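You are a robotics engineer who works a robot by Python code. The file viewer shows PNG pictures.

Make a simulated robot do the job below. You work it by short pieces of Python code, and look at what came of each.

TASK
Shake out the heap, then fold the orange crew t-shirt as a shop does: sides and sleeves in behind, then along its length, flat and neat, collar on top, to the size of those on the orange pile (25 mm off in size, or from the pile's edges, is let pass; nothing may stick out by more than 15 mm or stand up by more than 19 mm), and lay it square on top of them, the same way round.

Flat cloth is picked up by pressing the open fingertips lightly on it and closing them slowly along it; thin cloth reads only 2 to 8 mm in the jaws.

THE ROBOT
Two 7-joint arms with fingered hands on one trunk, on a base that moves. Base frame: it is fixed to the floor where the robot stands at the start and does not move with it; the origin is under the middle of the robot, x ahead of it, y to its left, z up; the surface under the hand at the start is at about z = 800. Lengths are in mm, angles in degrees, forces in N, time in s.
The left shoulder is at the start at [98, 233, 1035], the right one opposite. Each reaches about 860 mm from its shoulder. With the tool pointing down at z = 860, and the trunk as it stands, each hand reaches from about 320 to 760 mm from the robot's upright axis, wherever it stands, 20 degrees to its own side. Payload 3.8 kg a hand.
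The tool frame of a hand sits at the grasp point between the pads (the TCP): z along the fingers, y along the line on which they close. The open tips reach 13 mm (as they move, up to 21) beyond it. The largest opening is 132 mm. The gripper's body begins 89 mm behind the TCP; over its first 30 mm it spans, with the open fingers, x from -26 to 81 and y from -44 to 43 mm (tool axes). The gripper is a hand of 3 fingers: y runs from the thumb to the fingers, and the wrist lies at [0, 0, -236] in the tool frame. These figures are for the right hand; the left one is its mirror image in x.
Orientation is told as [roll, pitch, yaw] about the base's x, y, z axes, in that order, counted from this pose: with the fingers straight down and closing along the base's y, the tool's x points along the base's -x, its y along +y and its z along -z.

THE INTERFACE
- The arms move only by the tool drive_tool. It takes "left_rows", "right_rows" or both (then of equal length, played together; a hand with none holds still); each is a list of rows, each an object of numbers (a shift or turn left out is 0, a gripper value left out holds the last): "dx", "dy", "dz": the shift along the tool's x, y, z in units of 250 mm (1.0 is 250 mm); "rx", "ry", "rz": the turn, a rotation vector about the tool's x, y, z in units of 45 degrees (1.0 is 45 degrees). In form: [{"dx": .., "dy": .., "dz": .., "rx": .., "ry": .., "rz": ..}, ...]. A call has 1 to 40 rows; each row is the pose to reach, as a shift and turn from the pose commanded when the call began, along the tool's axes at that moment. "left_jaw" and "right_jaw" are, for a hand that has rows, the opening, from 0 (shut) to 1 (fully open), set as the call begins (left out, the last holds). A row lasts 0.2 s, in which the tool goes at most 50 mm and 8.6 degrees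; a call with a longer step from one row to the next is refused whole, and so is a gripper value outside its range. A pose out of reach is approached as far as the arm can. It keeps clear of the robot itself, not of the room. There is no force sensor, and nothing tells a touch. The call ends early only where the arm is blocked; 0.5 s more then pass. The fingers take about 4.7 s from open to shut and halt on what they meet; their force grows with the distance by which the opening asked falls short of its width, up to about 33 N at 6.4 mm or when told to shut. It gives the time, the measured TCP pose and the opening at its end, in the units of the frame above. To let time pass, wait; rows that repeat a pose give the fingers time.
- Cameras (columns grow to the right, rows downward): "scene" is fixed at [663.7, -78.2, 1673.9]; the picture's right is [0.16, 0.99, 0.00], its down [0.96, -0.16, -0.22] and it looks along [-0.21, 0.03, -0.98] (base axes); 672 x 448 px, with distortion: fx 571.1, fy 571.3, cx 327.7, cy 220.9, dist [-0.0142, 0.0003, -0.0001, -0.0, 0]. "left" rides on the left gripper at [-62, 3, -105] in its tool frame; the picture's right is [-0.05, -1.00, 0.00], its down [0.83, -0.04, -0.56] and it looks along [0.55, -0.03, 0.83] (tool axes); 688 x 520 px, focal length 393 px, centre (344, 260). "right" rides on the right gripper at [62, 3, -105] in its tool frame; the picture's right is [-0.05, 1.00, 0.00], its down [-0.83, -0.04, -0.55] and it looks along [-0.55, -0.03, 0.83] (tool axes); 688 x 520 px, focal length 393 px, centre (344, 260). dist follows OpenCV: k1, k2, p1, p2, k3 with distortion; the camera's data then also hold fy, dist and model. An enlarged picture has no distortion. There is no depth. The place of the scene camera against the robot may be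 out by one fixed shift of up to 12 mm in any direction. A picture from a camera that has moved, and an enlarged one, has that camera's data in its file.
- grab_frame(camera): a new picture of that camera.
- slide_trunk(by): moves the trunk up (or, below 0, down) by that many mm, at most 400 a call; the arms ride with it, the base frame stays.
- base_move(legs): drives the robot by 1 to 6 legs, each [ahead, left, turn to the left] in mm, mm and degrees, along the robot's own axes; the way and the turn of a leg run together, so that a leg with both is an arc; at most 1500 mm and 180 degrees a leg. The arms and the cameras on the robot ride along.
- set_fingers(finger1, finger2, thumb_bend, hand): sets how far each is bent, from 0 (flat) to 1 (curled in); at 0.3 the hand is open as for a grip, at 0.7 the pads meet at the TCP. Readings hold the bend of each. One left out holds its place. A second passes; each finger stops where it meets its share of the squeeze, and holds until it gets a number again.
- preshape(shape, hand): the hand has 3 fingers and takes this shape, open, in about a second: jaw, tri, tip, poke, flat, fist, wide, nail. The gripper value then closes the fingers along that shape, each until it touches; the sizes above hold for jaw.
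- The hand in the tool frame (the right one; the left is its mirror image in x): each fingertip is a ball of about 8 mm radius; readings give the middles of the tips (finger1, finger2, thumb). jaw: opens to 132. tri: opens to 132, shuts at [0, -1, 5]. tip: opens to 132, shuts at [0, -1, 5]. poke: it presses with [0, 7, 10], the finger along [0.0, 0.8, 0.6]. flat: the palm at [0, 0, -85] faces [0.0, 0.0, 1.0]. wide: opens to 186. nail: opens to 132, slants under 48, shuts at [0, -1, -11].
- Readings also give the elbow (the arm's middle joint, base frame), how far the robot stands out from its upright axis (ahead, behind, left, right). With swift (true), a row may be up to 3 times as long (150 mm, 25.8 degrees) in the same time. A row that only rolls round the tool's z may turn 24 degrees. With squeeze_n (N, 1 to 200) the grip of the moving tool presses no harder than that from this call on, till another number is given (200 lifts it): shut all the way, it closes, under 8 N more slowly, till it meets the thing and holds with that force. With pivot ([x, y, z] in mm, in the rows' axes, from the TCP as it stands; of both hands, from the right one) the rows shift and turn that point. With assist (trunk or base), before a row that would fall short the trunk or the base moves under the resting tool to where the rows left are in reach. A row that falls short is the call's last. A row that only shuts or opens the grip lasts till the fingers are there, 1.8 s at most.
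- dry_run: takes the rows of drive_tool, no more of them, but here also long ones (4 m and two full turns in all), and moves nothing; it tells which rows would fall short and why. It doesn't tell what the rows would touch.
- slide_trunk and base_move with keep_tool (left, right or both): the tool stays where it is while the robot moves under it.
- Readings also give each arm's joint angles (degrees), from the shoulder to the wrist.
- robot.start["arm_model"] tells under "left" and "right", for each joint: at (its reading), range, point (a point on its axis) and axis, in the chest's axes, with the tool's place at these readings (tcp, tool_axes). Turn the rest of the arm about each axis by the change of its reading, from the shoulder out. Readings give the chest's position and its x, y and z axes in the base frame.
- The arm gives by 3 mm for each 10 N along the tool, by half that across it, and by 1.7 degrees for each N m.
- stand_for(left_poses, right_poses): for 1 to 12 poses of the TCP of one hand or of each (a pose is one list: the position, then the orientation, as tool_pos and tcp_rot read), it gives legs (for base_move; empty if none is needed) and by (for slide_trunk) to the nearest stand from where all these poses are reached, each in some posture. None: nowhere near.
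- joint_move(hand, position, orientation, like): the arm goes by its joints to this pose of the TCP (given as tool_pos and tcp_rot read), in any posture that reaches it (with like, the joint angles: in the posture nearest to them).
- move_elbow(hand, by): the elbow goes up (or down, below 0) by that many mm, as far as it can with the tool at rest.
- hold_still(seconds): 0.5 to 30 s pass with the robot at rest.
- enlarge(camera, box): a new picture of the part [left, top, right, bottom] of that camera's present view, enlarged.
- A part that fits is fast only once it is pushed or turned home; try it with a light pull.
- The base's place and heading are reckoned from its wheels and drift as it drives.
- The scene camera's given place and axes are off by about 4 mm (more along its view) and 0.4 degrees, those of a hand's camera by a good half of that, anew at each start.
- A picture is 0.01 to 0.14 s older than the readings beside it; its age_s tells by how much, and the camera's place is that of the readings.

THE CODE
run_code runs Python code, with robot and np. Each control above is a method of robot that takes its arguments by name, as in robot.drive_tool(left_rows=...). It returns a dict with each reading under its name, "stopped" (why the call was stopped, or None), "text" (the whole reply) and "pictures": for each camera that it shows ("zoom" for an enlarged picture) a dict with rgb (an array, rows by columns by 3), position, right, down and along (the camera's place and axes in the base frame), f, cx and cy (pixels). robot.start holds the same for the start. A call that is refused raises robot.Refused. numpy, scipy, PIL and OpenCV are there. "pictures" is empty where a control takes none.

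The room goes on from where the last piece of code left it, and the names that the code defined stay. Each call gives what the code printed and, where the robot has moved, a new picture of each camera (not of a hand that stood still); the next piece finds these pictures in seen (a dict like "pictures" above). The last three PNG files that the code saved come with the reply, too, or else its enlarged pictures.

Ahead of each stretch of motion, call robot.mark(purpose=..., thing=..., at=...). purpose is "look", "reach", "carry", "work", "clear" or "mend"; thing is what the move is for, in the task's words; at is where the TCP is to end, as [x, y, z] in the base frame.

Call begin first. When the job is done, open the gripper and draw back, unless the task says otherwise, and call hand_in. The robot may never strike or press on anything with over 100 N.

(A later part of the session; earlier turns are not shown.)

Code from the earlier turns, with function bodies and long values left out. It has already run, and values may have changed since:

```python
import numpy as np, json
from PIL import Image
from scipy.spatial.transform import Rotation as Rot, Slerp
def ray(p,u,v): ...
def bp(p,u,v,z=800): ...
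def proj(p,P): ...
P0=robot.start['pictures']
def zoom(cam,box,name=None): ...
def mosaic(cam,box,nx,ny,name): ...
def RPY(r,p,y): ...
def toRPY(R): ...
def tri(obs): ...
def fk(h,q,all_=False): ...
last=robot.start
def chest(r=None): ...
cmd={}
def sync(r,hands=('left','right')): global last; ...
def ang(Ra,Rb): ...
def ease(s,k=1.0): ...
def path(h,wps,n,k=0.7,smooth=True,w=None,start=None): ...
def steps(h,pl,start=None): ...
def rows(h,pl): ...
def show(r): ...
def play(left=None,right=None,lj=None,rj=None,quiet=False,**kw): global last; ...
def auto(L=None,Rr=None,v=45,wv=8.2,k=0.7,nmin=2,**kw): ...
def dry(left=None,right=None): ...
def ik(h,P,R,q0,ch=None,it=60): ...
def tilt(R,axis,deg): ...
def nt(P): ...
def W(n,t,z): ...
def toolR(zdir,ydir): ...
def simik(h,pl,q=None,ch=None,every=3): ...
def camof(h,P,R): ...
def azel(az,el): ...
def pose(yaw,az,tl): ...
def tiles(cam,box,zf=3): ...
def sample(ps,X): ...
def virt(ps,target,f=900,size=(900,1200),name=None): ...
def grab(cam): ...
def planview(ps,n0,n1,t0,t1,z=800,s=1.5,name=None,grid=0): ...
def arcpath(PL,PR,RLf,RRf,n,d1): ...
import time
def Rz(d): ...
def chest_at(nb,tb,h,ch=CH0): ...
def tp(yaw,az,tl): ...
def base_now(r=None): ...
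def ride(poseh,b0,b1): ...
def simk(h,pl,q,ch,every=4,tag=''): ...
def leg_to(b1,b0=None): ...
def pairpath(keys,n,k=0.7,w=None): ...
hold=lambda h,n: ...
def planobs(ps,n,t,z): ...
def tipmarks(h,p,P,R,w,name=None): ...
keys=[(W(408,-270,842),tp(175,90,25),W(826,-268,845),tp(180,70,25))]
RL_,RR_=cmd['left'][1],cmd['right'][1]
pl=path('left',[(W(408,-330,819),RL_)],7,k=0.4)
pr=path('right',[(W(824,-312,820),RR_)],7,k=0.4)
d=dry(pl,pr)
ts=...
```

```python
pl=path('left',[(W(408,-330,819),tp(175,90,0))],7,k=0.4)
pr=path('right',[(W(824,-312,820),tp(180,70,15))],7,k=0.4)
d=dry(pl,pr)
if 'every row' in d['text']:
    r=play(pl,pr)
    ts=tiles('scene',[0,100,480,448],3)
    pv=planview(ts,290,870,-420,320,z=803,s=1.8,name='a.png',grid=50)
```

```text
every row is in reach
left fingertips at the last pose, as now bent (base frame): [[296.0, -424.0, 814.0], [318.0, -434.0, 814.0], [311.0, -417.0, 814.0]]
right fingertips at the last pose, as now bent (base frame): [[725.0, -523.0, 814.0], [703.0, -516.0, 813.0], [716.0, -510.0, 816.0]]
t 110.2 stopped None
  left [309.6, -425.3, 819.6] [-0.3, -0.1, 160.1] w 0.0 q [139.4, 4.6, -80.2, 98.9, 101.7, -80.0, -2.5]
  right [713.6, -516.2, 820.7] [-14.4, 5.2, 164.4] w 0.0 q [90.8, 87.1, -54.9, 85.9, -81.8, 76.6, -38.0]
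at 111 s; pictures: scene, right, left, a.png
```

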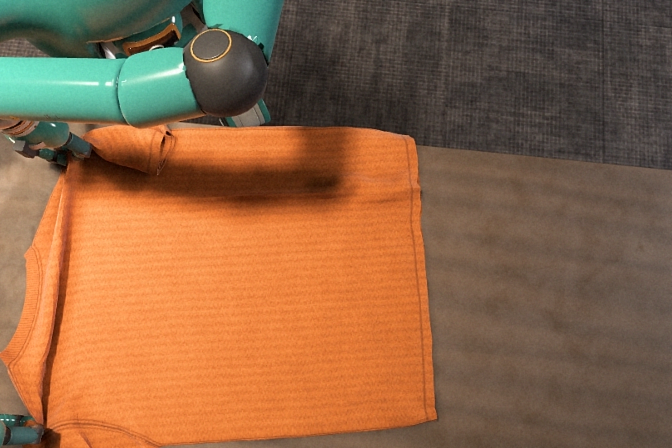

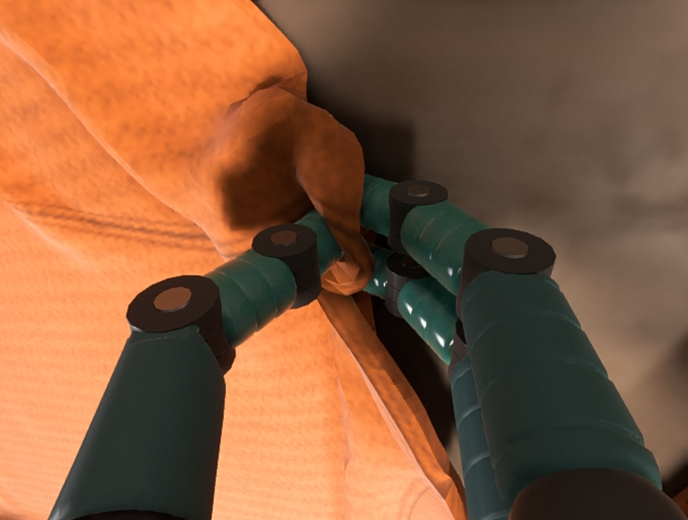

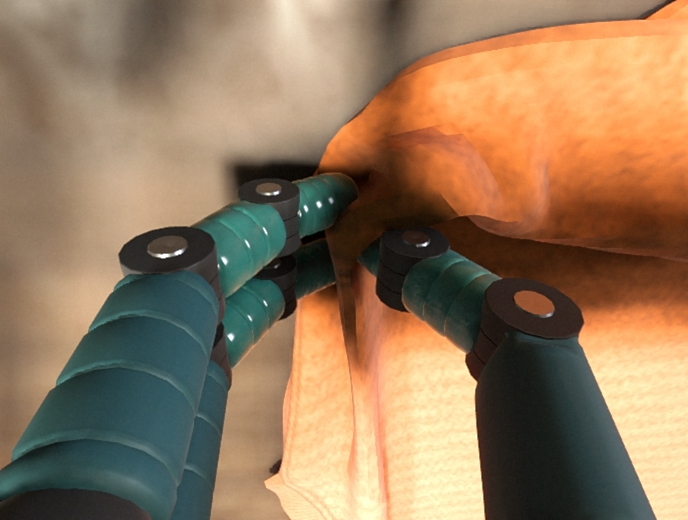

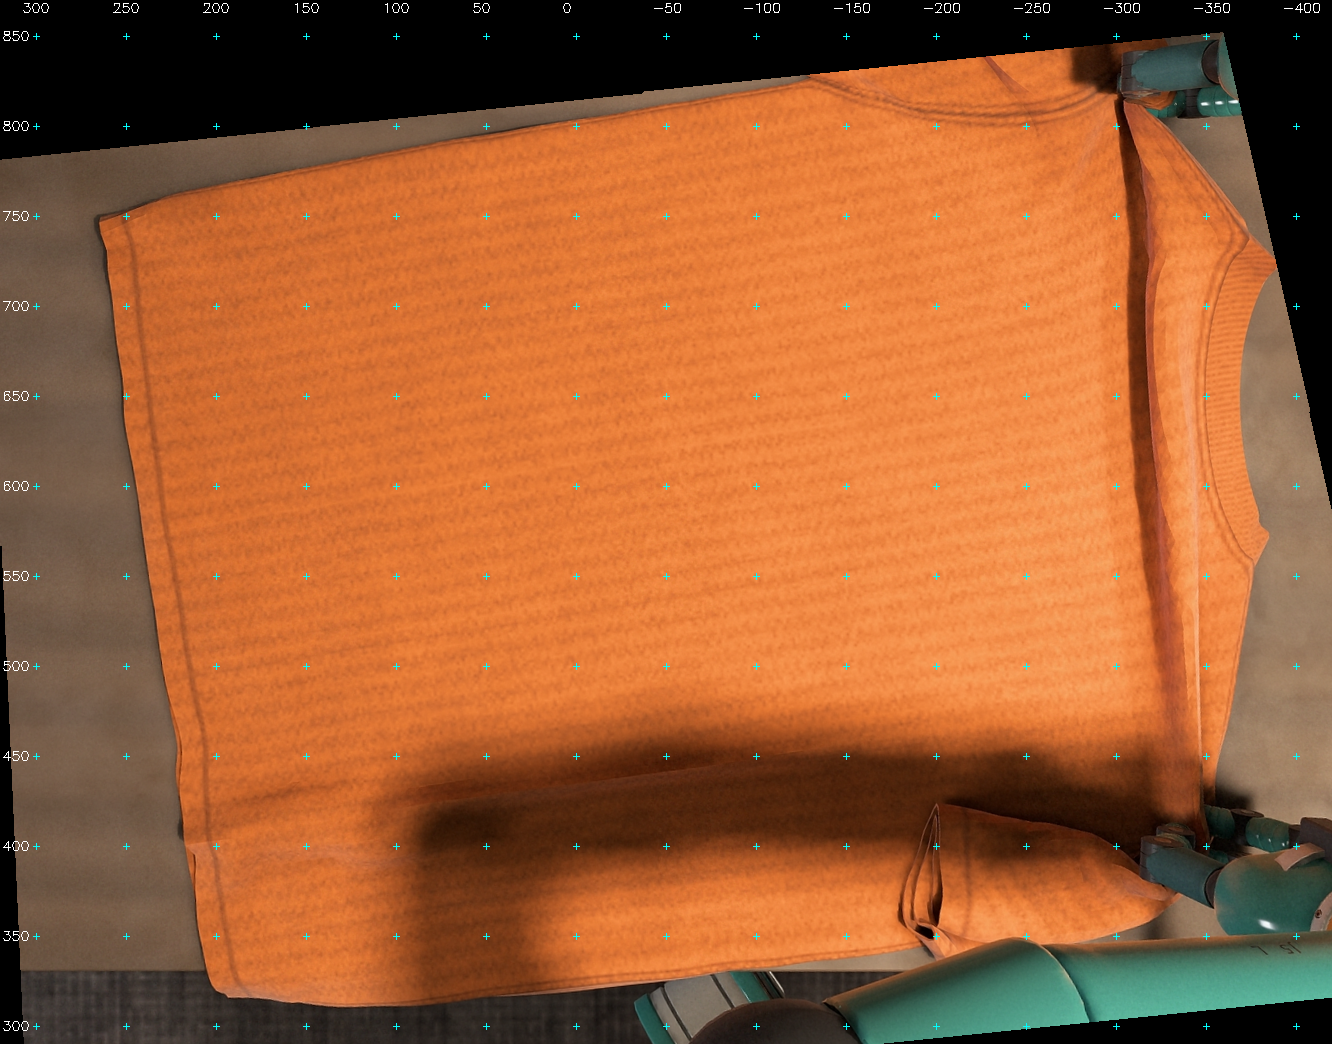

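```python
robot.mark(purpose='clear',thing='orange crew t-shirt',at=W(860,-300,1010).tolist())
pl=hold('left',3)+path('left',[(W(408,-330,870),tp(175,0,0)),(W(440,-150,980),tp(150,0,0))],12)
pr=hold('right',3)+path('right',[(W(824,-312,870),tp(180,70,12)),(W(870,-300,1020),tp(130,20,18))],12)
d=dry(pl,pr)
if 'every row' in d['text']:
    r=play(pl,pr,lj=40,rj=40);time.sleep(1.5)
    ts=tiles('scene',[0,100,480,448],3);tr=tiles('right',[0,0,688,300],3)
    pv=planview(ts,290,870,-420,320,z=803,s=1.8,name='a.png',grid=50)
    planview(tr,600,1080,-420,50,z=803,s=2,name='b.png',grid=50)
```

```text
every row is in reach
left fingertips at the last pose, as now bent (base frame): [[375.0, -254.0, 975.0], [391.0, -272.0, 974.0], [392.0, -254.0, 975.0]]
right fingertips at the last pose, as now bent (base frame): [[764.0, -529.0, 1014.0], [756.0, -507.0, 1013.0], [768.0, -514.0, 1017.0]]
t 114.6 stopped None
  left [385.8, -260.1, 980.2] [0.3, 0.0, 135.1] w 39.8 q [137.1, 35.1, -61.9, 105.3, 113.1, -101.5, -44.9]
  right [761.3, -516.4, 1020.7] [-16.8, 6.1, 114.2] w 39.8 q [119.4, 77.1, -54.2, 69.1, -97.8, 102.7, 8.8]
at 115 s; pictures: scene, right, left, a.png, b.png
```

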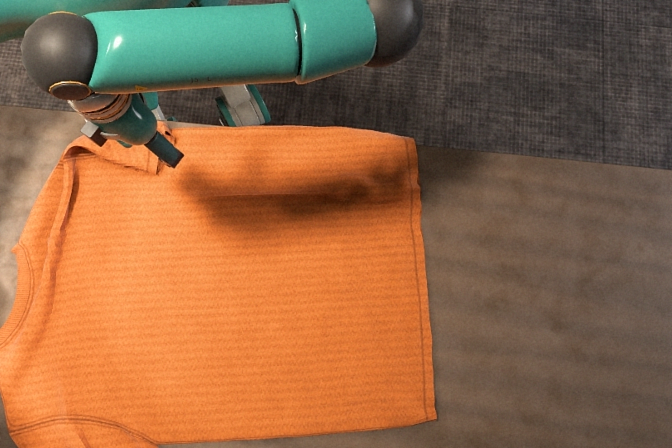

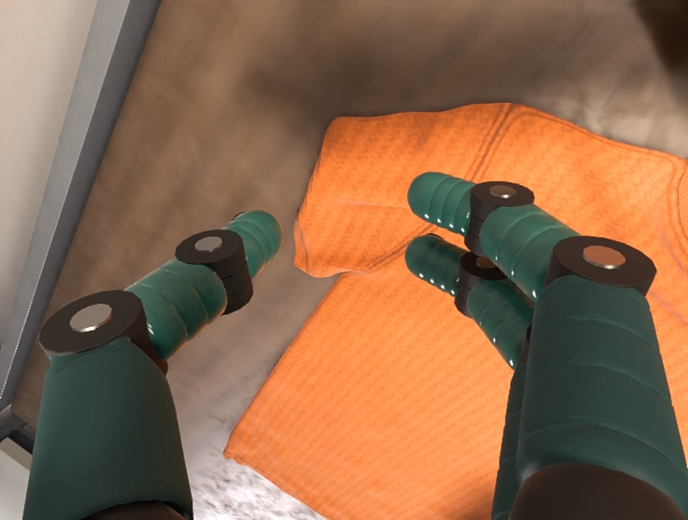

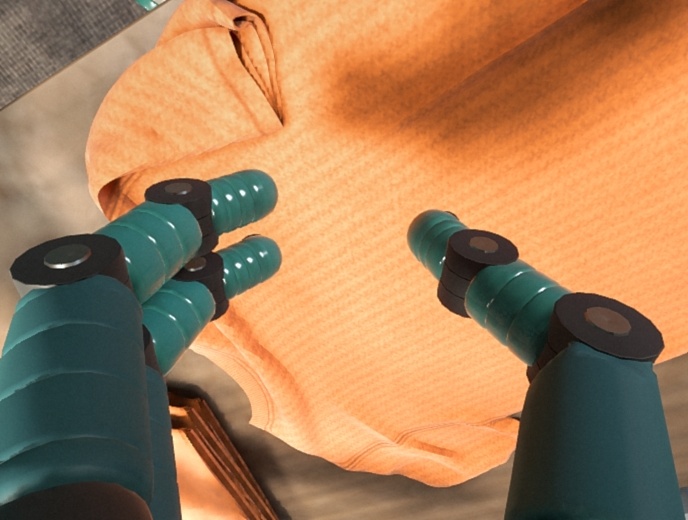

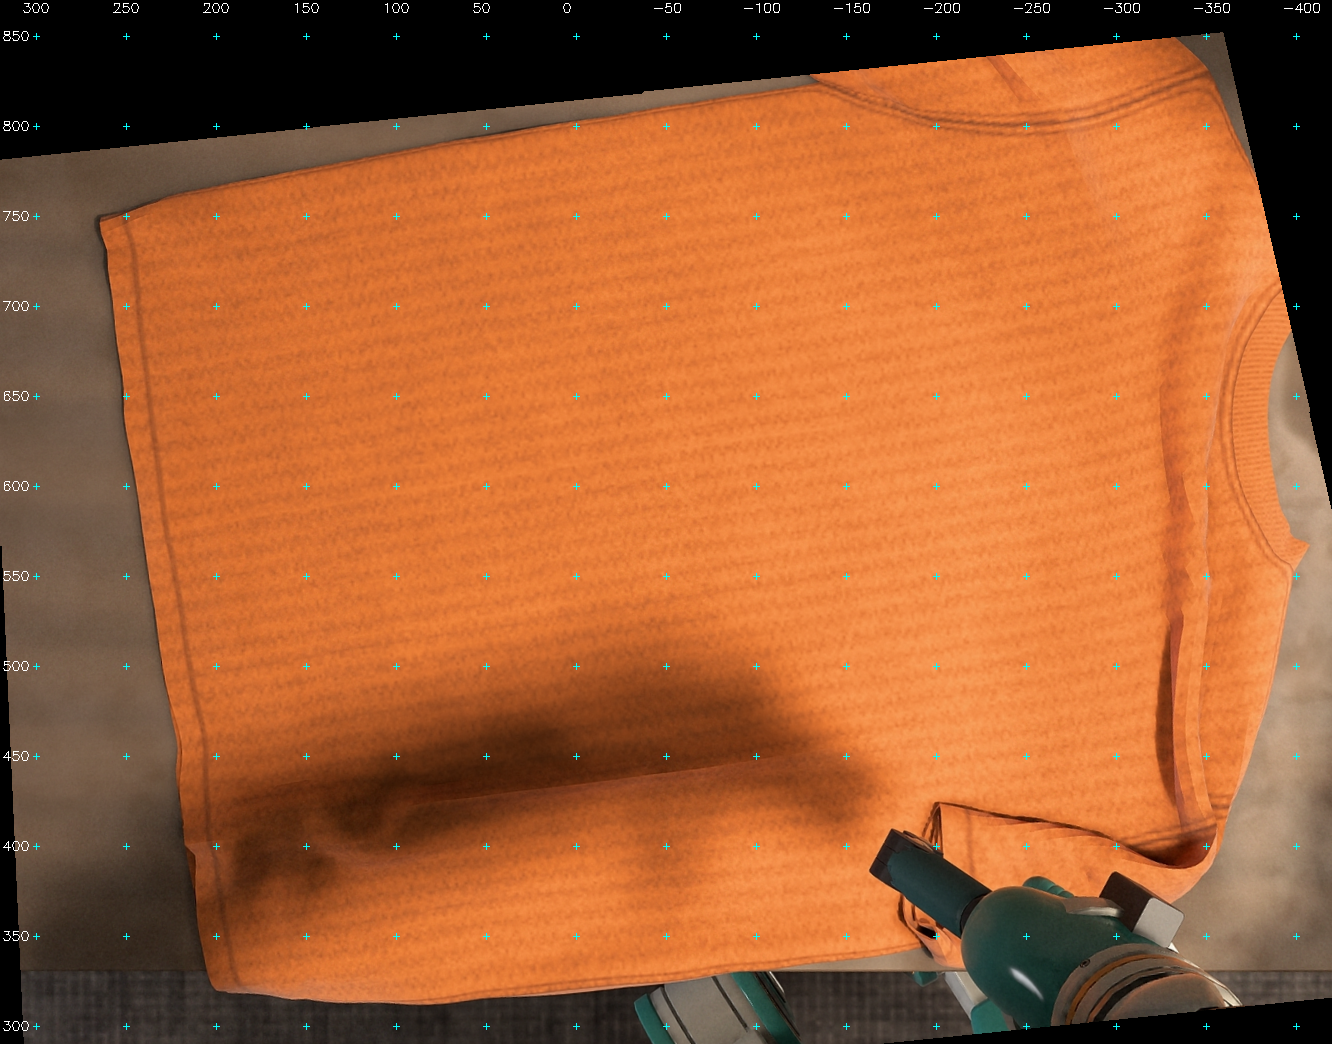

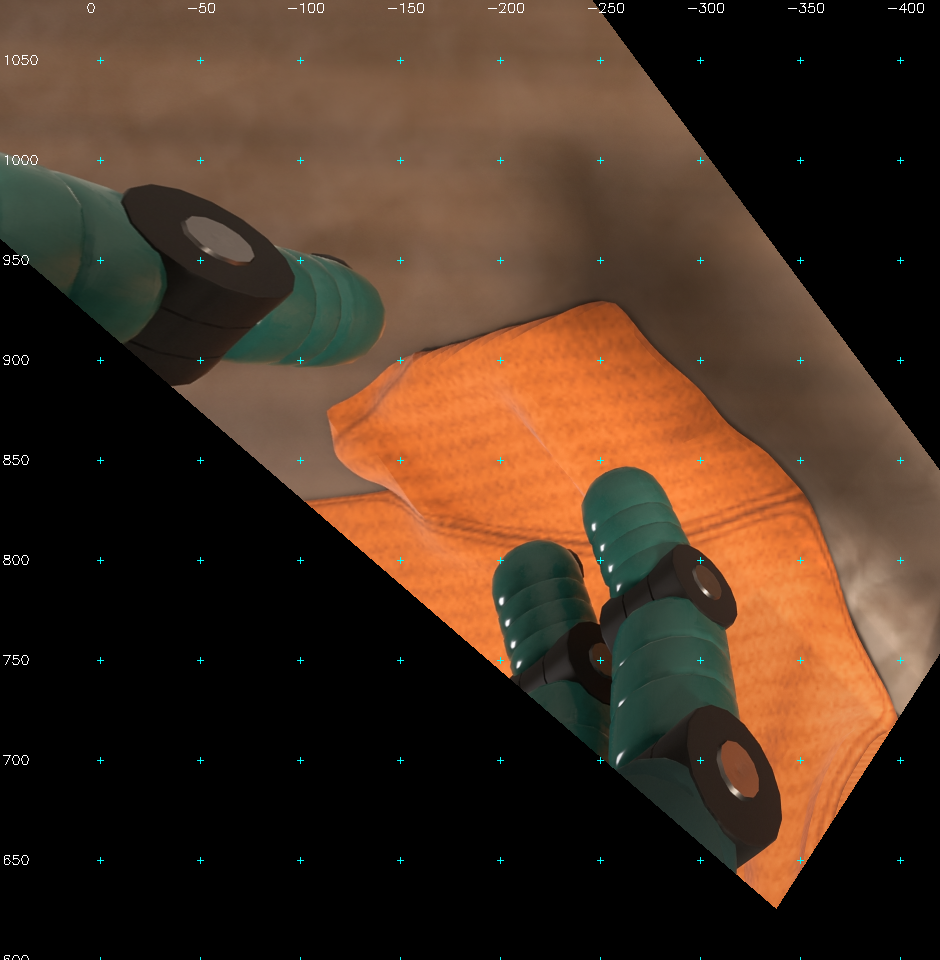

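```python
print('bib',tri([(P0['scene'],312,21),(P0['left'],415,373)]))
bF=(165,-25,15);chF=chest_at(*bF)
b0=base_now();sL,sR=ride(cmd['left'],b0,bF),ride(cmd['right'],b0,bF);print(nt(sL[0]),nt(sR[0]),leg_to(bF))
l1=path('left',[(W(738,245,870),tp(100,0,0)),(W(738,245,813),tp(100,0,0))],12,start=sL)
r1=path('right',[(W(912,-225,870),tp(104,0,0)),(W(912,-225,813),tp(104,0,0))],12,start=sR)
qL=simk('left',l1,last['left_joint angles'],chF);qR=simk('right',r1,last['right_joint angles'],chF)
l2=path('left',[(W(790,345,822),tp(92,0,8))],6,start=l1[-1]);r2=path('right',[(W(915,-105,822),tp(96,0,8))],6,start=r1[-1])
qL=simk('left',l2,qL,chF);qR=simk('right',r2,qR,chF)
l3=path('left',[(W(720,345,875),tp(92,0,0)),(W(645,345,822),tp(92,0,0))],10,start=l2[-1]);r3=path('right',[(W(745,-105,940),tp(96,0,0)),(W(570,-105,822),tp(96,0,0))],10,start=r2[-1])
qL=simk('left',l3,qL,chF);qR=simk('right',r3,qR,chF)
```

```text
bib (array([ 66.6,  -9.1, 707.6]), [3.09933159745124, 3.0993315974511857])
[520.1  18.2 980. ] [ 894.  -241.8 1020. ] [153.0071161171105, 220.65205139174208, -15.570000000000002]
 l 0 [538.  37. 980.] [ 135.   38.  -62.  104.  112. -102.  -51.] 0.0 0.0 elb [ 489.  322. 1141.]
 l 4 [669. 173. 954.] [ 128.   48.  -67.   85.  102. -104.  -99.] 0.0 0.0 elb [ 471.  383. 1111.]
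 l 8 [738. 244. 878.] [ 122.   47.  -72.   69.   95.  -98. -134.] 0.0 0.0 elb [ 478.  387. 1073.]
 l 11 [738. 245. 813.] [ 116.   47.  -74.   71.   92.  -91. -135.] 0.0 0.0 elb [ 478.  392. 1042.]
 r 0 [ 896. -240. 1012.] [120.  76. -57.  68. -97. 101.  10.] 0.0 0.0 elb [ 594. -381. 1106.]
 r 4 [ 908. -229.  940.] [117.  70. -62.  58. -95. 100.  11.] 0.0 0.0 elb [ 614. -351. 1085.]
 r 8 [ 912. -225.  852.] [112.  62. -66.  46. -92.  97.  10.] 0.0 0.0 elb [ 630. -318. 1051.]
 r 11 [ 912. -225.  813.] [108.  62. -67.  47. -92.  93.  11.] 0.0 0.0 elb [ 630. -323. 1034.]
 l 0 [743. 255. 814.] [ 116.   47.  -74.   70.   92.  -91. -137.] 0.0 0.0 elb [ 476.  395. 1043.]
 l 4 [785. 335. 821.] [ 116.   50.  -73.   60.   89.  -85. -157.] 0.0 0.0 elb [ 466.  410. 1044.]
 l 5 [790. 345. 822.] [ 115.   51.  -73.   58.   89.  -84. -160.] 0.0 0.0 elb [ 466.  410. 1044.]
 r 0 [ 912. -213.  814.] [109.  62. -67.  49. -92.  92.  14.] 0.0 0.0 elb [ 630. -321. 1034.]
 r 4 [ 915. -117.  821.] [112.  56. -69.  56. -95.  88.  33.] 0.0 0.0 elb [ 639. -286. 1038.]
 r 5 [ 915. -105.  822.] [112.  55. -70.  56. -96.  87.  35.] 0.0 0.0 elb [ 640. -280. 1039.]
 l 0 [783. 345. 832.] [ 116.   52.  -73.   60.   90.  -86. -159.] 0.0 0.0 elb [ 463.  414. 1050.]
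 l 4 [718. 345. 875.] [ 119.   59.  -73.   71.   96.  -96. -153.] 0.0 0.0 elb [ 438.  441. 1075.]
 l 8 [652. 345. 832.] [ 113.   70.  -73.   93.   96.  -90. -144.] 0.0 0.0 elb [ 389.  487. 1063.]
 l 9 [645. 345. 822.] [ 112.   71.  -73.   95.   96.  -89. -143.] 0.0 0.0 elb [ 384.  491. 1060.]
 r 0 [ 898. -105.  844.] [114.  58. -69.  62. -94.  90.  38.] 0.0 0.0 elb [ 637. -292. 1050.]
 r 4 [ 743. -105.  940.] [122.  73. -67.  95. -77. 103.  61.] 0.0 0.0 elb [ 606. -361. 1104.]
 r 8 [ 587. -105.  844.] [114.  81. -70. 134. -79.  88.  89.] 0.0 0.0 elb [ 585. -404. 1085.]
 r 9 [ 570. -105.  822.] [112.  80. -71. 138. -82.  86.  93.] 0.0 0.0 elb [ 588. -403. 1076.]
at 115 s; pictures: none, as the robot has not moved
```

```python
robot.mark(purpose='reach',thing='orange crew t-shirt (far hem corner and far sleeve)',at=W(912,-225,813).tolist())
r=robot.base_move(legs=[leg_to(bF)]);print(r['stopped']);sync(r);print(base_now(),nt(cmd['left'][0]),nt(cmd['right'][0]))
GL=W(738,243,814);RGL=tp(101,0,0);GR=W(914,-228,814);RGR=tp(104,0,0)
pl,pr=auto([(GL+[0,0,65],RGL)],[(GR+[0,0,65],RGR)],v=42)
d=dry(pl+[(GL,RGL)],pr+[(GR,RGR)])
if 'every row' in d['text']:
    r=play(pl,pr,lj=44,rj=44)
    za=zoom('right',[200,0,500,230]);zb=zoom('left',[190,0,490,230])
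    a=tipmarks('right',za,GR,RGR,44);b=tipmarks('left',zb,GL,RGL,44)
    Image.fromarray(np.hstack([b,a])).save('a.png')
```

```text
None
(np.float64(171.23384655174658), np.float64(-17.480554770741954), np.float64(14.97)) [523.2  20.4 980.2] [ 896.8 -239.3 1020.2]
every row is in reach
left fingertips at the last pose, as now bent (base frame): [[749.0, 56.0, 809.0], [747.0, 32.0, 809.0], [805.0, 40.0, 810.0]]
right fingertips at the last pose, as now bent (base frame): [[795.0, -469.0, 809.0], [795.0, -445.0, 808.0], [852.0, -458.0, 810.0]]
t 120.2 stopped None
  left [775.7, 42.5, 879.5] [-0.3, -0.1, 86.1] w 43.6 q [122.6, 47.5, -71.1, 71.0, 94.8, -98.1, -132.4]
  right [822.9, -457.8, 879.2] [0.0, 0.2, 89.0] w 43.8 q [113.4, 62.8, -59.6, 45.0, -96.9, 102.7, 8.6]
at 120 s; pictures: scene, right, left, a.png
```

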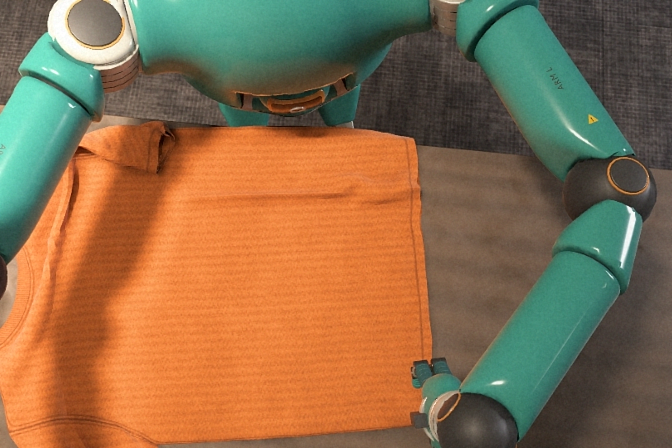

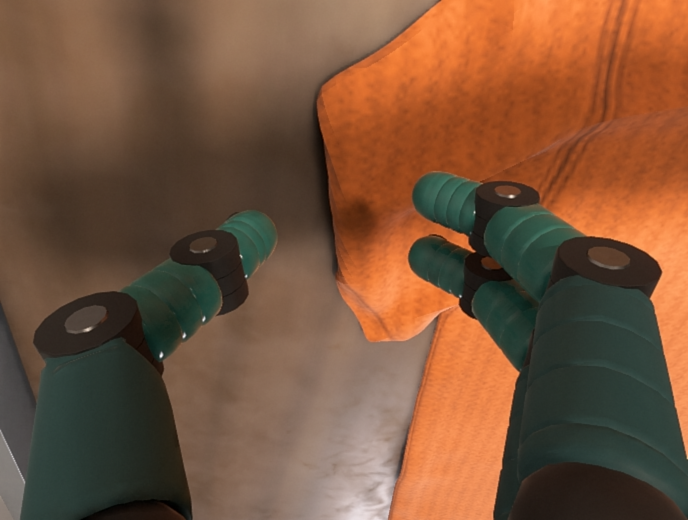

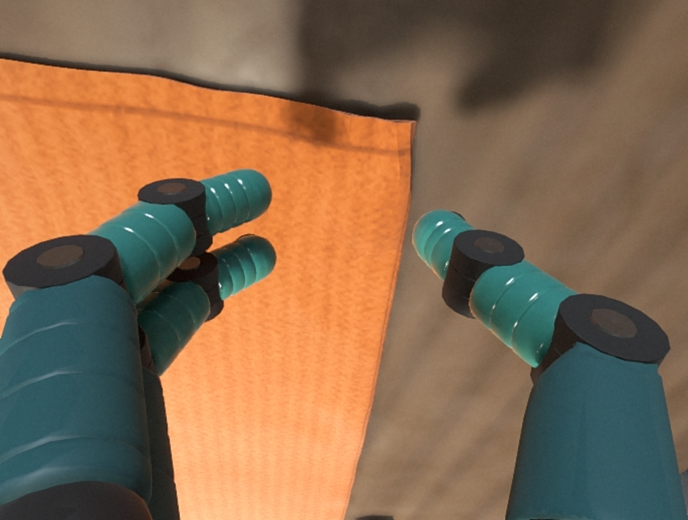

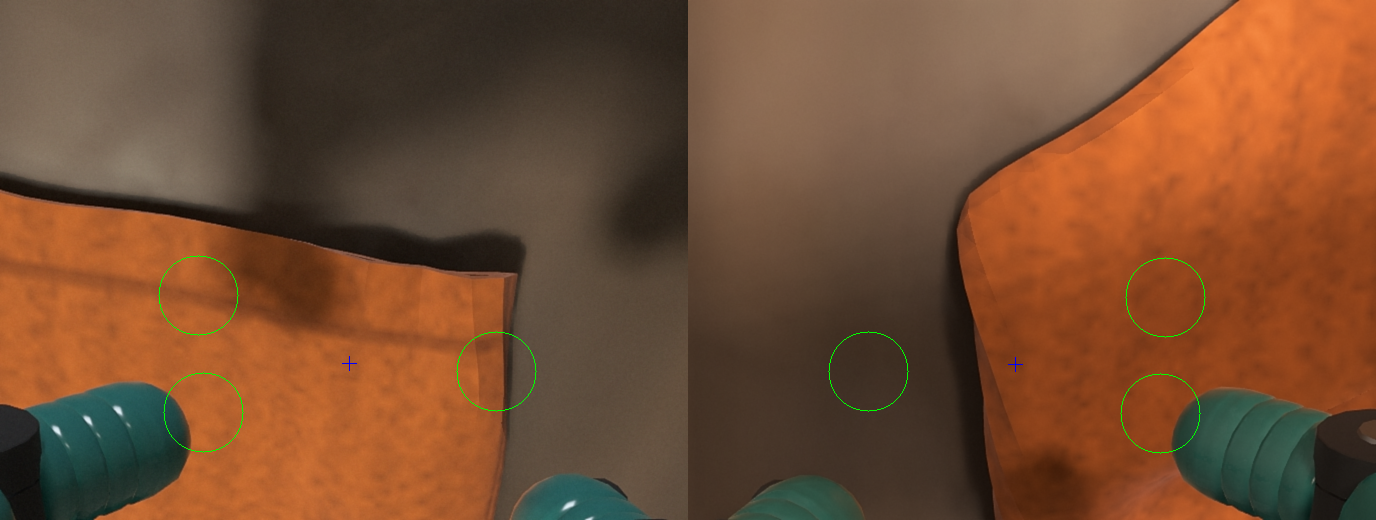

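```python
for z in(803,808):
    print(z,'hem corner',nt(bp(zb,517,275,z)),'edge',nt(bp(zb,497,515,z)),'hem',nt(bp(zb,0,190,z)))
    print('   sleeve corner',nt(bp(za,275,205,z)),'edge',nt(bp(za,303,500,z)))
zs=zoom('scene',[340,100,452,175]);zs2=zoom('scene',[360,340,472,415],'a.png')
Lg=grab('left');Rg=grab('right')
print('armpit by right cam',nt(bp(Rg,438,313,803)))
tlh=tiles('left',[0,0,450,300],3)
planview(tlh,600,850,100,320,z=804,s=3,name='b.png',grid=50);
```

```text
803 hem corner [766.2 266.7 803. ] edge [780.3 214.4 803. ] hem [666.5 257.7 803. ]
   sleeve corner [ 929.4 -254.9  803. ] edge [ 913.  -193.6  803. ]
808 hem corner [765.  267.7 808. ] edge [778.7 216.9 808. ] hem [668.1 259.  808. ]
   sleeve corner [ 929.2 -255.9  808. ] edge [ 913.3 -196.3  808. ]
armpit by right cam [ 838.5 -144.1  803. ]
at 120 s; pictures: a.png, b.png
```

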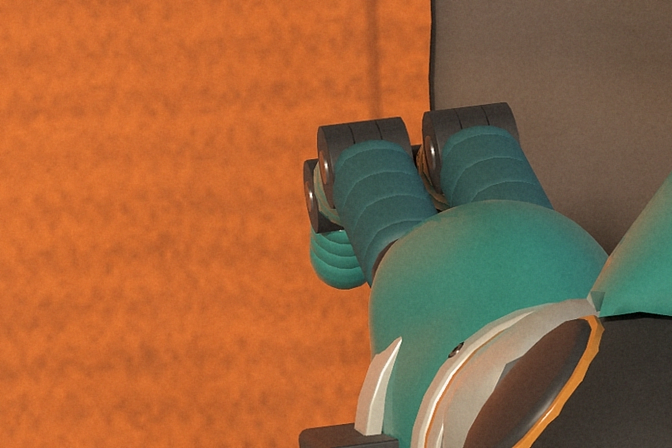

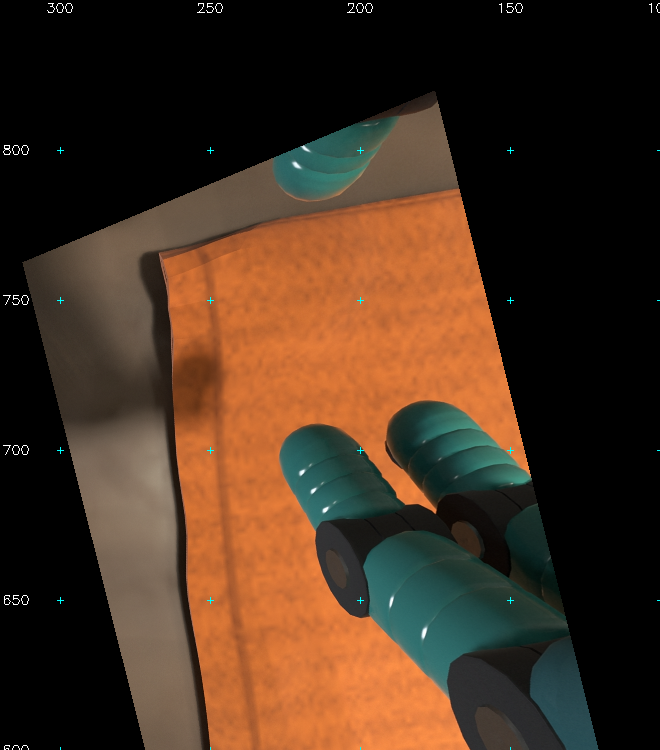

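```python
GL=W(759,238,814);GR=W(909,-226,814)
pl=path('left',[(GL+[0,0,25],RGL),(GL,RGL)],7);pr=path('right',[(GR+[0,0,25],RGR),(GR,RGR)],7)
r=play(pl,pr,lj=36,rj=36);print(r['left_fingertips'],r['right_fingertips'],r['left_bend'],r['right_bend'])
a=zoom('right',[200,100,500,330])['rgb'];b=zoom('left',[190,100,490,330])['rgb'];Image.fromarray(np.hstack([b,a])).save('a.png')
```

```text
t 122.1 stopped None
  left [794.4, 31.9, 813.8] [-0.2, 0.0, 86.1] w 36.3 q [117.3, 42.7, -72.3, 65.6, 90.5, -92.7, -134.9]
  right [819.1, -454.6, 815.6] [0.1, 0.1, 89.0] w 36.1 q [105.6, 63.9, -59.2, 51.3, -95.9, 96.5, 11.9]
[[-12.0, 25.9, 5.5], [12.2, 26.3, 5.4], [0.2, -27.2, 3.7]] [[11.7, 24.9, 5.2], [-11.5, 25.2, 4.9], [0.5, -25.9, 3.9]] [0.59, 0.59, 0.59] [0.6, 0.6, 0.59]
at 122 s; pictures: scene, right, left, a.png
```

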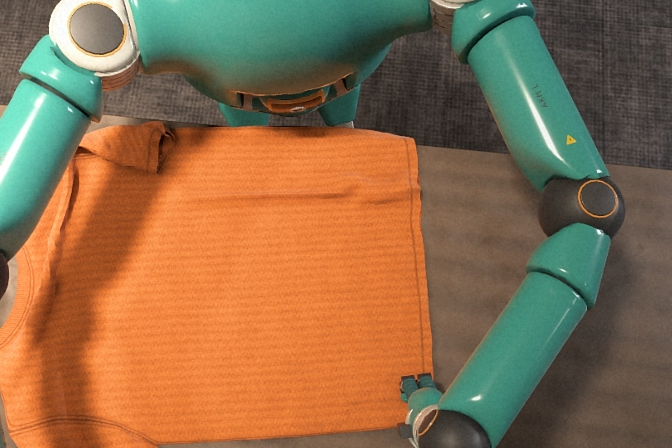

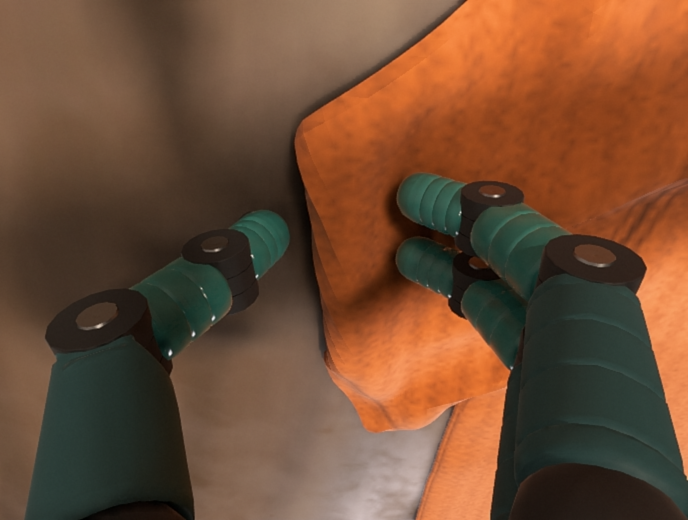

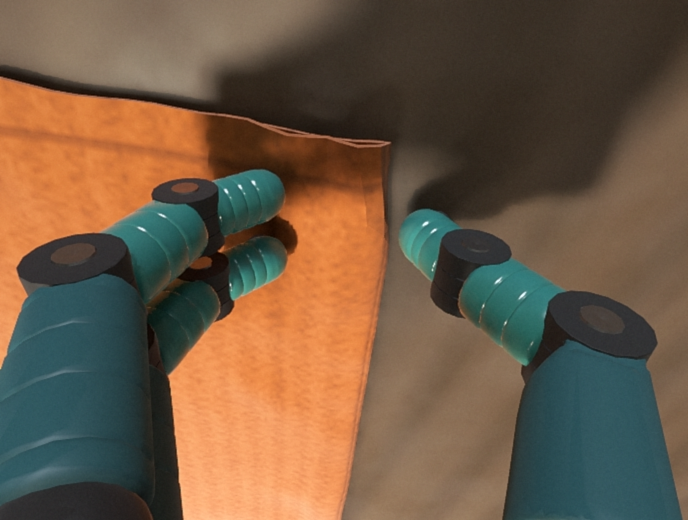

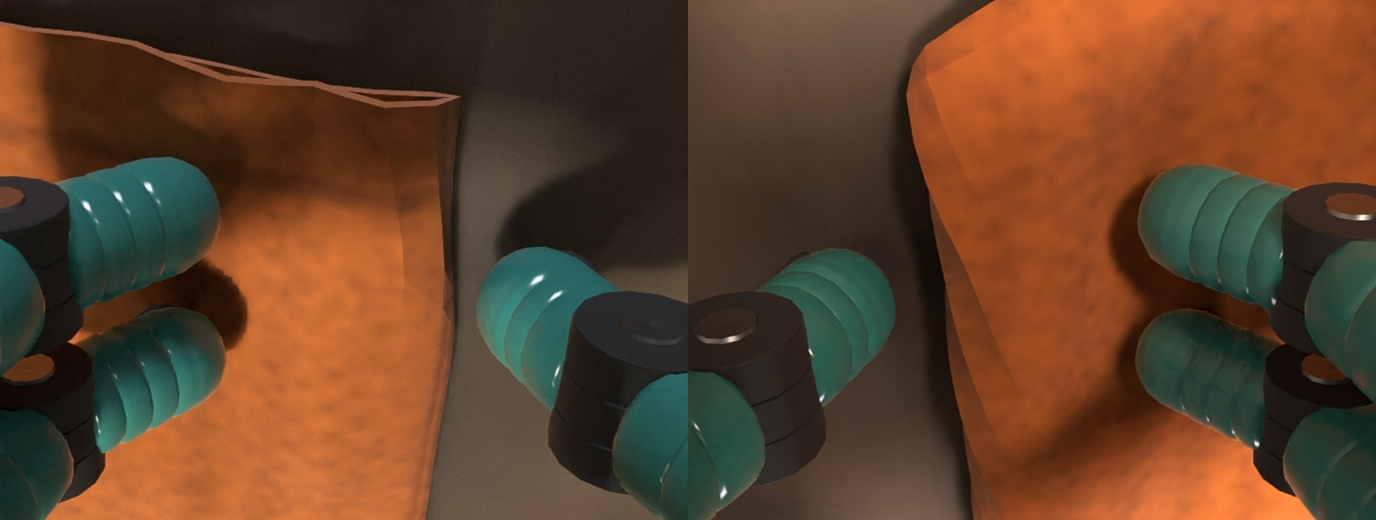

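```python
GL=W(759,238,811)
r=play([(GL,RGL)]*2,None)
if r['left_tool_pos'][2]<811.7:
    GL=W(759,238,809);r=play([(GL,RGL)]*2,None)
r=play(hold('left',7),hold('right',7),lj=0,rj=0);print(r['left_fingertips'],r['right_fingertips'],r['left_bend'],r['right_bend'])
a=zoom('right',[200,100,500,330])['rgb'];b=zoom('left',[190,100,490,330])['rgb'];Image.fromarray(np.hstack([b,a])).save('a.png')
```

```text
t 122.7 stopped None
  left [794.9, 32.0, 812.3] [-0.2, 0.0, 86.1] w 36.3 q [117.2, 42.6, -72.3, 65.5, 90.3, -92.6, -135.0]
  right [819.2, -454.5, 816.0] [0.1, 0.1, 89.0] w 35.6 q [105.6, 63.8, -59.2, 51.2, -95.9, 96.5, 11.9]
t 125.2 stopped None
  left [794.6, 32.2, 812.8] [-0.2, -0.1, 86.1] w 0.0 q [117.2, 42.6, -72.3, 65.5, 90.3, -92.6, -135.0]
  right [818.5, -454.2, 817.0] [0.0, 0.1, 89.0] w 0.0 q [105.7, 63.9, -59.1, 51.4, -95.9, 96.6, 12.0]
[[-11.6, 6.0, 6.1], [11.9, 5.7, 5.8], [-0.3, -6.4, 5.4]] [[12.3, 6.1, 5.8], [-12.1, 8.4, 6.1], [0.0, -7.9, 5.1]] [0.71, 0.7, 0.7] [0.7, 0.69, 0.7]
at 126 s; pictures: scene, right, left, a.png
```

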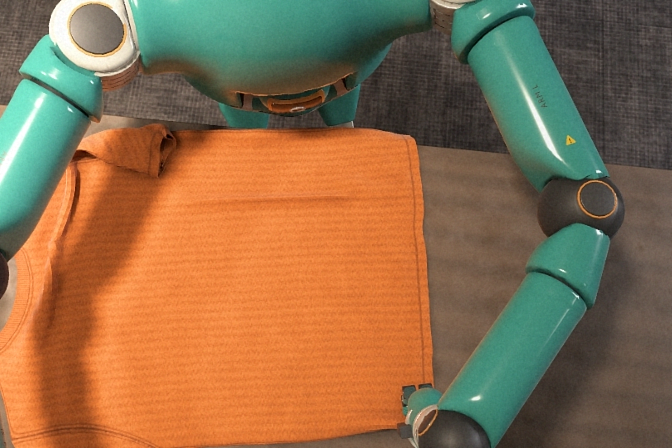

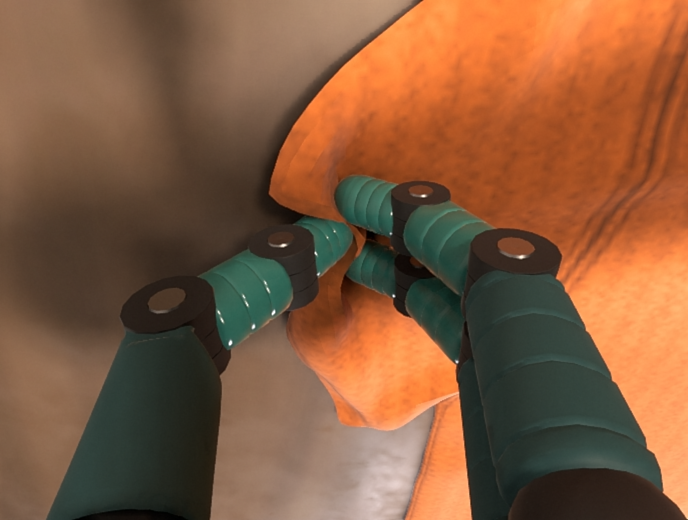

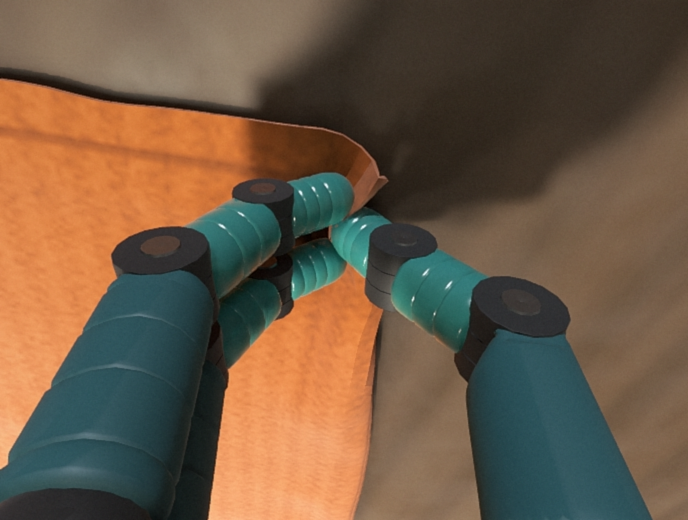

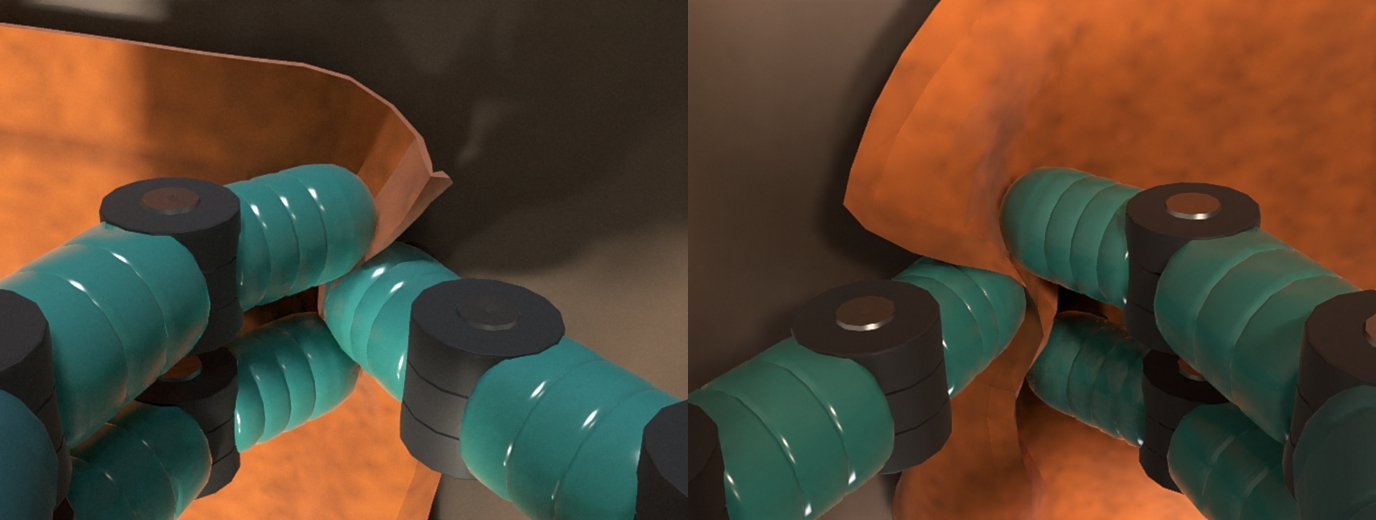

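```python
keys=[(W(765,245,822),tp(101,0,2),W(912,-220,825),tp(104,0,2)),(W(814,326,822),tp(100,10,13),W(940,-146,825),tp(101,10,13))]
pl,pr=pairpath(keys,10,k=0.6,w=[1,5])
d=dry(pl,pr)
if 'every row' in d['text']:
    robot.mark(purpose='work',thing='orange crew t-shirt: draw it flat onto the table',at=pl[-1][0].tolist())
    r=play(pl,pr)
    ts=tiles('scene',[0,100,540,448],3)
    pv=planview(ts,290,870,-380,400,z=803,s=1.7,name='a.png',grid=50)
```

```text
every row is in reach
left fingertips at the last pose, as now bent (base frame): [[868.0, 115.0, 816.0], [865.0, 91.0, 816.0], [877.0, 102.0, 820.0]]
right fingertips at the last pose, as now bent (base frame): [[865.0, -397.0, 819.0], [866.0, -373.0, 819.0], [876.0, -386.0, 823.0]]
t 128.3 stopped None
  left [870.8, 103.3, 822.5] [-13.1, 0.0, 85.1] w 0.0 q [116.2, 49.0, -72.6, 61.7, 84.0, -81.8, -145.8]
  right [869.4, -385.5, 824.9] [-13.1, 0.4, 85.8] w 0.0 q [106.3, 60.7, -58.7, 60.2, -102.2, 86.3, 26.8]
at 129 s; pictures: scene, right, left, a.png
```

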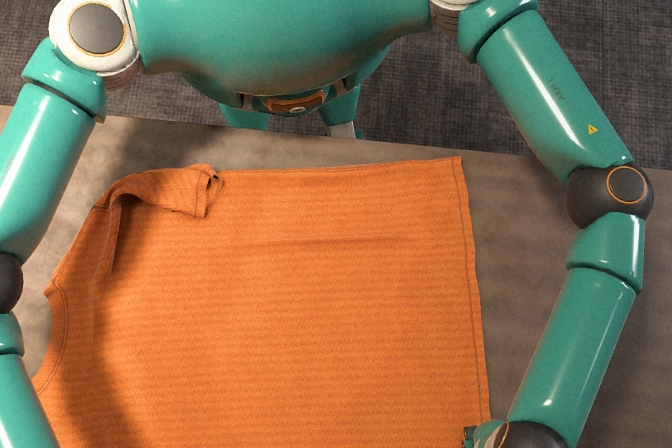

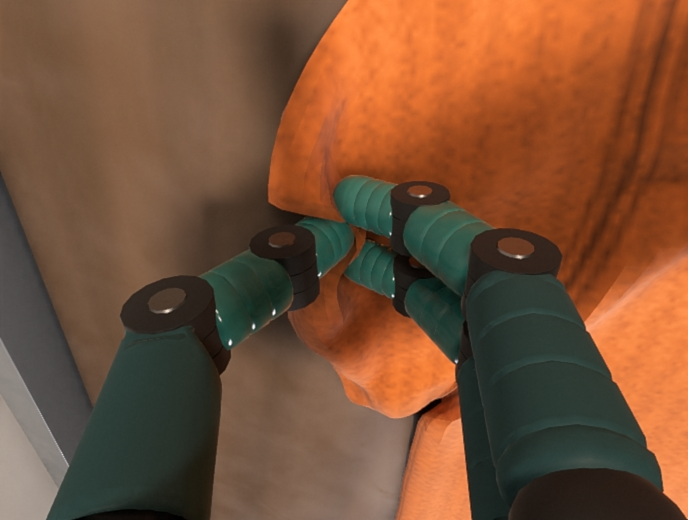

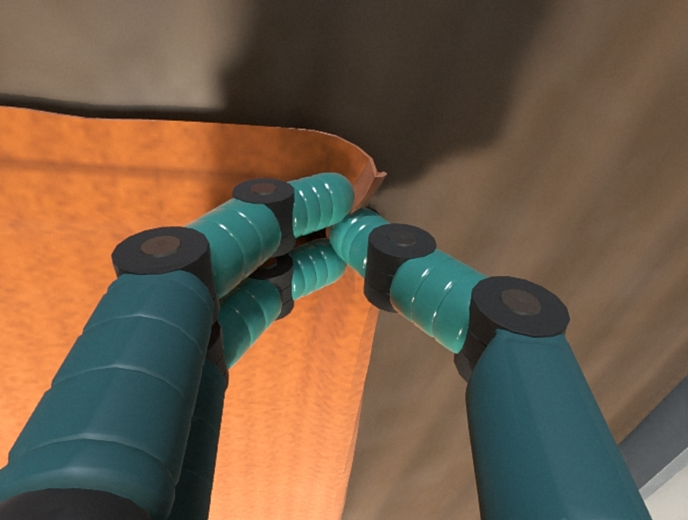

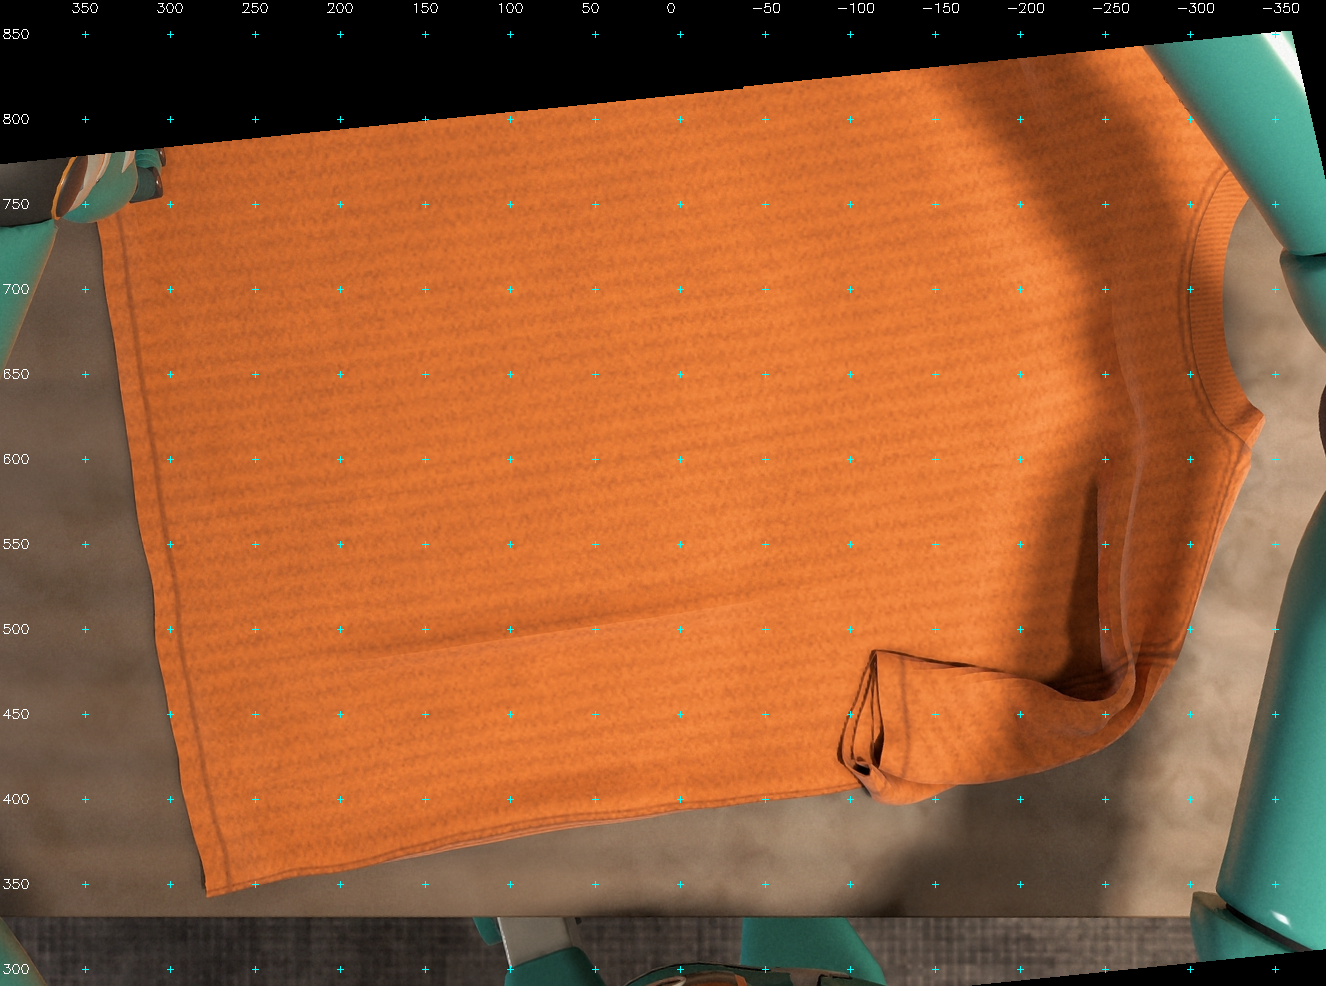

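```python
Rg=grab('right');Lg=grab('left')
offL=np.array([18,3,0]);offR=np.array([10,-5,0])
for uv in[(445,398),(418,418),(398,518)]:print('R',nt(bp(Rg,*uv,805))-offR)
for uv in[(376,312),(352,515),(0,106),(200,122)]:print('L',nt(bp(Lg,*uv,805))-offL)
c0=np.array([574,314.]);th=np.radians(10)
def SH(s,x,z,off=(0,0,0)):
    a=np.array([np.sin(th),-np.cos(th)]);l=np.array([np.cos(th),np.sin(th)]);p=c0+s*a+x*l
    return W(p[0]+off[0],p[1]+off[1],z)
def toSH(n,t):
    a=np.array([np.sin(th),-np.cos(th)]);l=np.array([np.cos(th),np.sin(th)]);d=np.array([n,t])-c0
    return np.array([d@a,d@l])
for uv in[(445,398),(418,418),(398,518)]:print('R',toSH(*(nt(bp(Rg,*uv,805))-offR)[:2]))
for uv in[(376,312),(352,515)]:print('L',toSH(*(nt(bp(Lg,*uv,805))-offL)[:2]))
for p in[(343,278),(378,100),(394,0),(408,-105),(693,-320),(625,-343),(482,-292)]:print(p,toSH(*p))
print(toSH(*(nt(cmd['left'][0])-offL)[:2]),toSH(*(nt(cmd['right'][0])-offR)[:2]))
```

```text
R [874.1 -56.7 805. ]
R [881.8 -36.7 805. ]
R [868.5  70.3 805. ]
L [824.6 280.1 805. ]
L [858.1 101.1 805. ]
L [705.9 342.9 805. ]
L [752.3 347.  805. ]
R [417.2 231.2]
R [398.8 242.2]
R [291.2 247.7]
L [ 76.9 240.9]
L [259.  242.8]
(343, 278) [  -4.7 -233.7]
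(378, 100) [ 176.7 -230.2]
(394, 0) [ 278.  -231.8]
(408, -105) [ 383.8 -236.2]
(693, -320) [645.    7.1]
(625, -343) [655.9 -63.9]
(482, -292) [ 580.8 -195.8]
[ 29.7 220.2] [509.9 271.6]
at 129 s; pictures: none, as the robot has not moved
```

```python
c0=np.array([574,314.])+6*np.array([np.cos(th),np.sin(th)])
def foldarc(h,s,x1,z1,H,R1,off,n,s1=None,xbulge=0):
    P,R=cmd[h];s0,x0=toSH(*(nt(P)-off)[:2]);out=[];sl=Slerp([0,1],Rot.from_matrix([R,R1]))
    for u in ease(np.arange(1,n+1)/n,0.5):
        c=(1-np.cos(np.pi*u))/2
        out.append((SH(s0+(s-s0)*c,x0+(x1-x0)*c+xbulge*np.sin(np.pi*u),P[2]+(z1-P[2])*c+H*np.sin(np.pi*u),off),sl(u).as_matrix()))
    return out
pl=foldarc('left',30,61,826,58,tp(100,10,15),offL,18)
pr=foldarc('right',508,-20,828,125,tp(100,10,15),offR,18,xbulge=12)
print(steps('left',pl),steps('right',pr));d=dry(pl,pr)
if 'every row' in d['text']:
    robot.mark(purpose='work',thing='orange crew t-shirt: fold the far side and sleeve in',at=pr[-1][0].tolist())
    r=play(pl,pr)
    ts=tiles('scene',[0,100,540,448],3)
    pv=planview(ts,290,870,-380,400,z=806,s=1.7,name='a.png',grid=50)
```

```text
(np.float64(16.635616601422658), np.float64(0.13854595336076825)) (np.float64(31.22471977978994), np.float64(0.1548975119812031))
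every row is in reach
left fingertips at the last pose, as now bent (base frame): [[716.0, 128.0, 820.0], [713.0, 104.0, 820.0], [724.0, 116.0, 824.0]]
right fingertips at the last pose, as now bent (base frame): [[581.0, -370.0, 822.0], [582.0, -346.0, 822.0], [591.0, -359.0, 826.0]]
t 132.9 stopped None
  left [718.4, 116.1, 826.7] [-15.1, 0.0, 85.0] w 0.0 q [111.4, 71.0, -70.6, 110.5, 82.4, -82.5, -118.7]
  right [584.7, -358.0, 828.0] [-15.1, -0.3, 84.9] w 0.0 q [89.0, 102.6, -51.6, 138.3, -93.0, 77.5, 68.5]
at 133 s; pictures: scene, right, left, a.png
```

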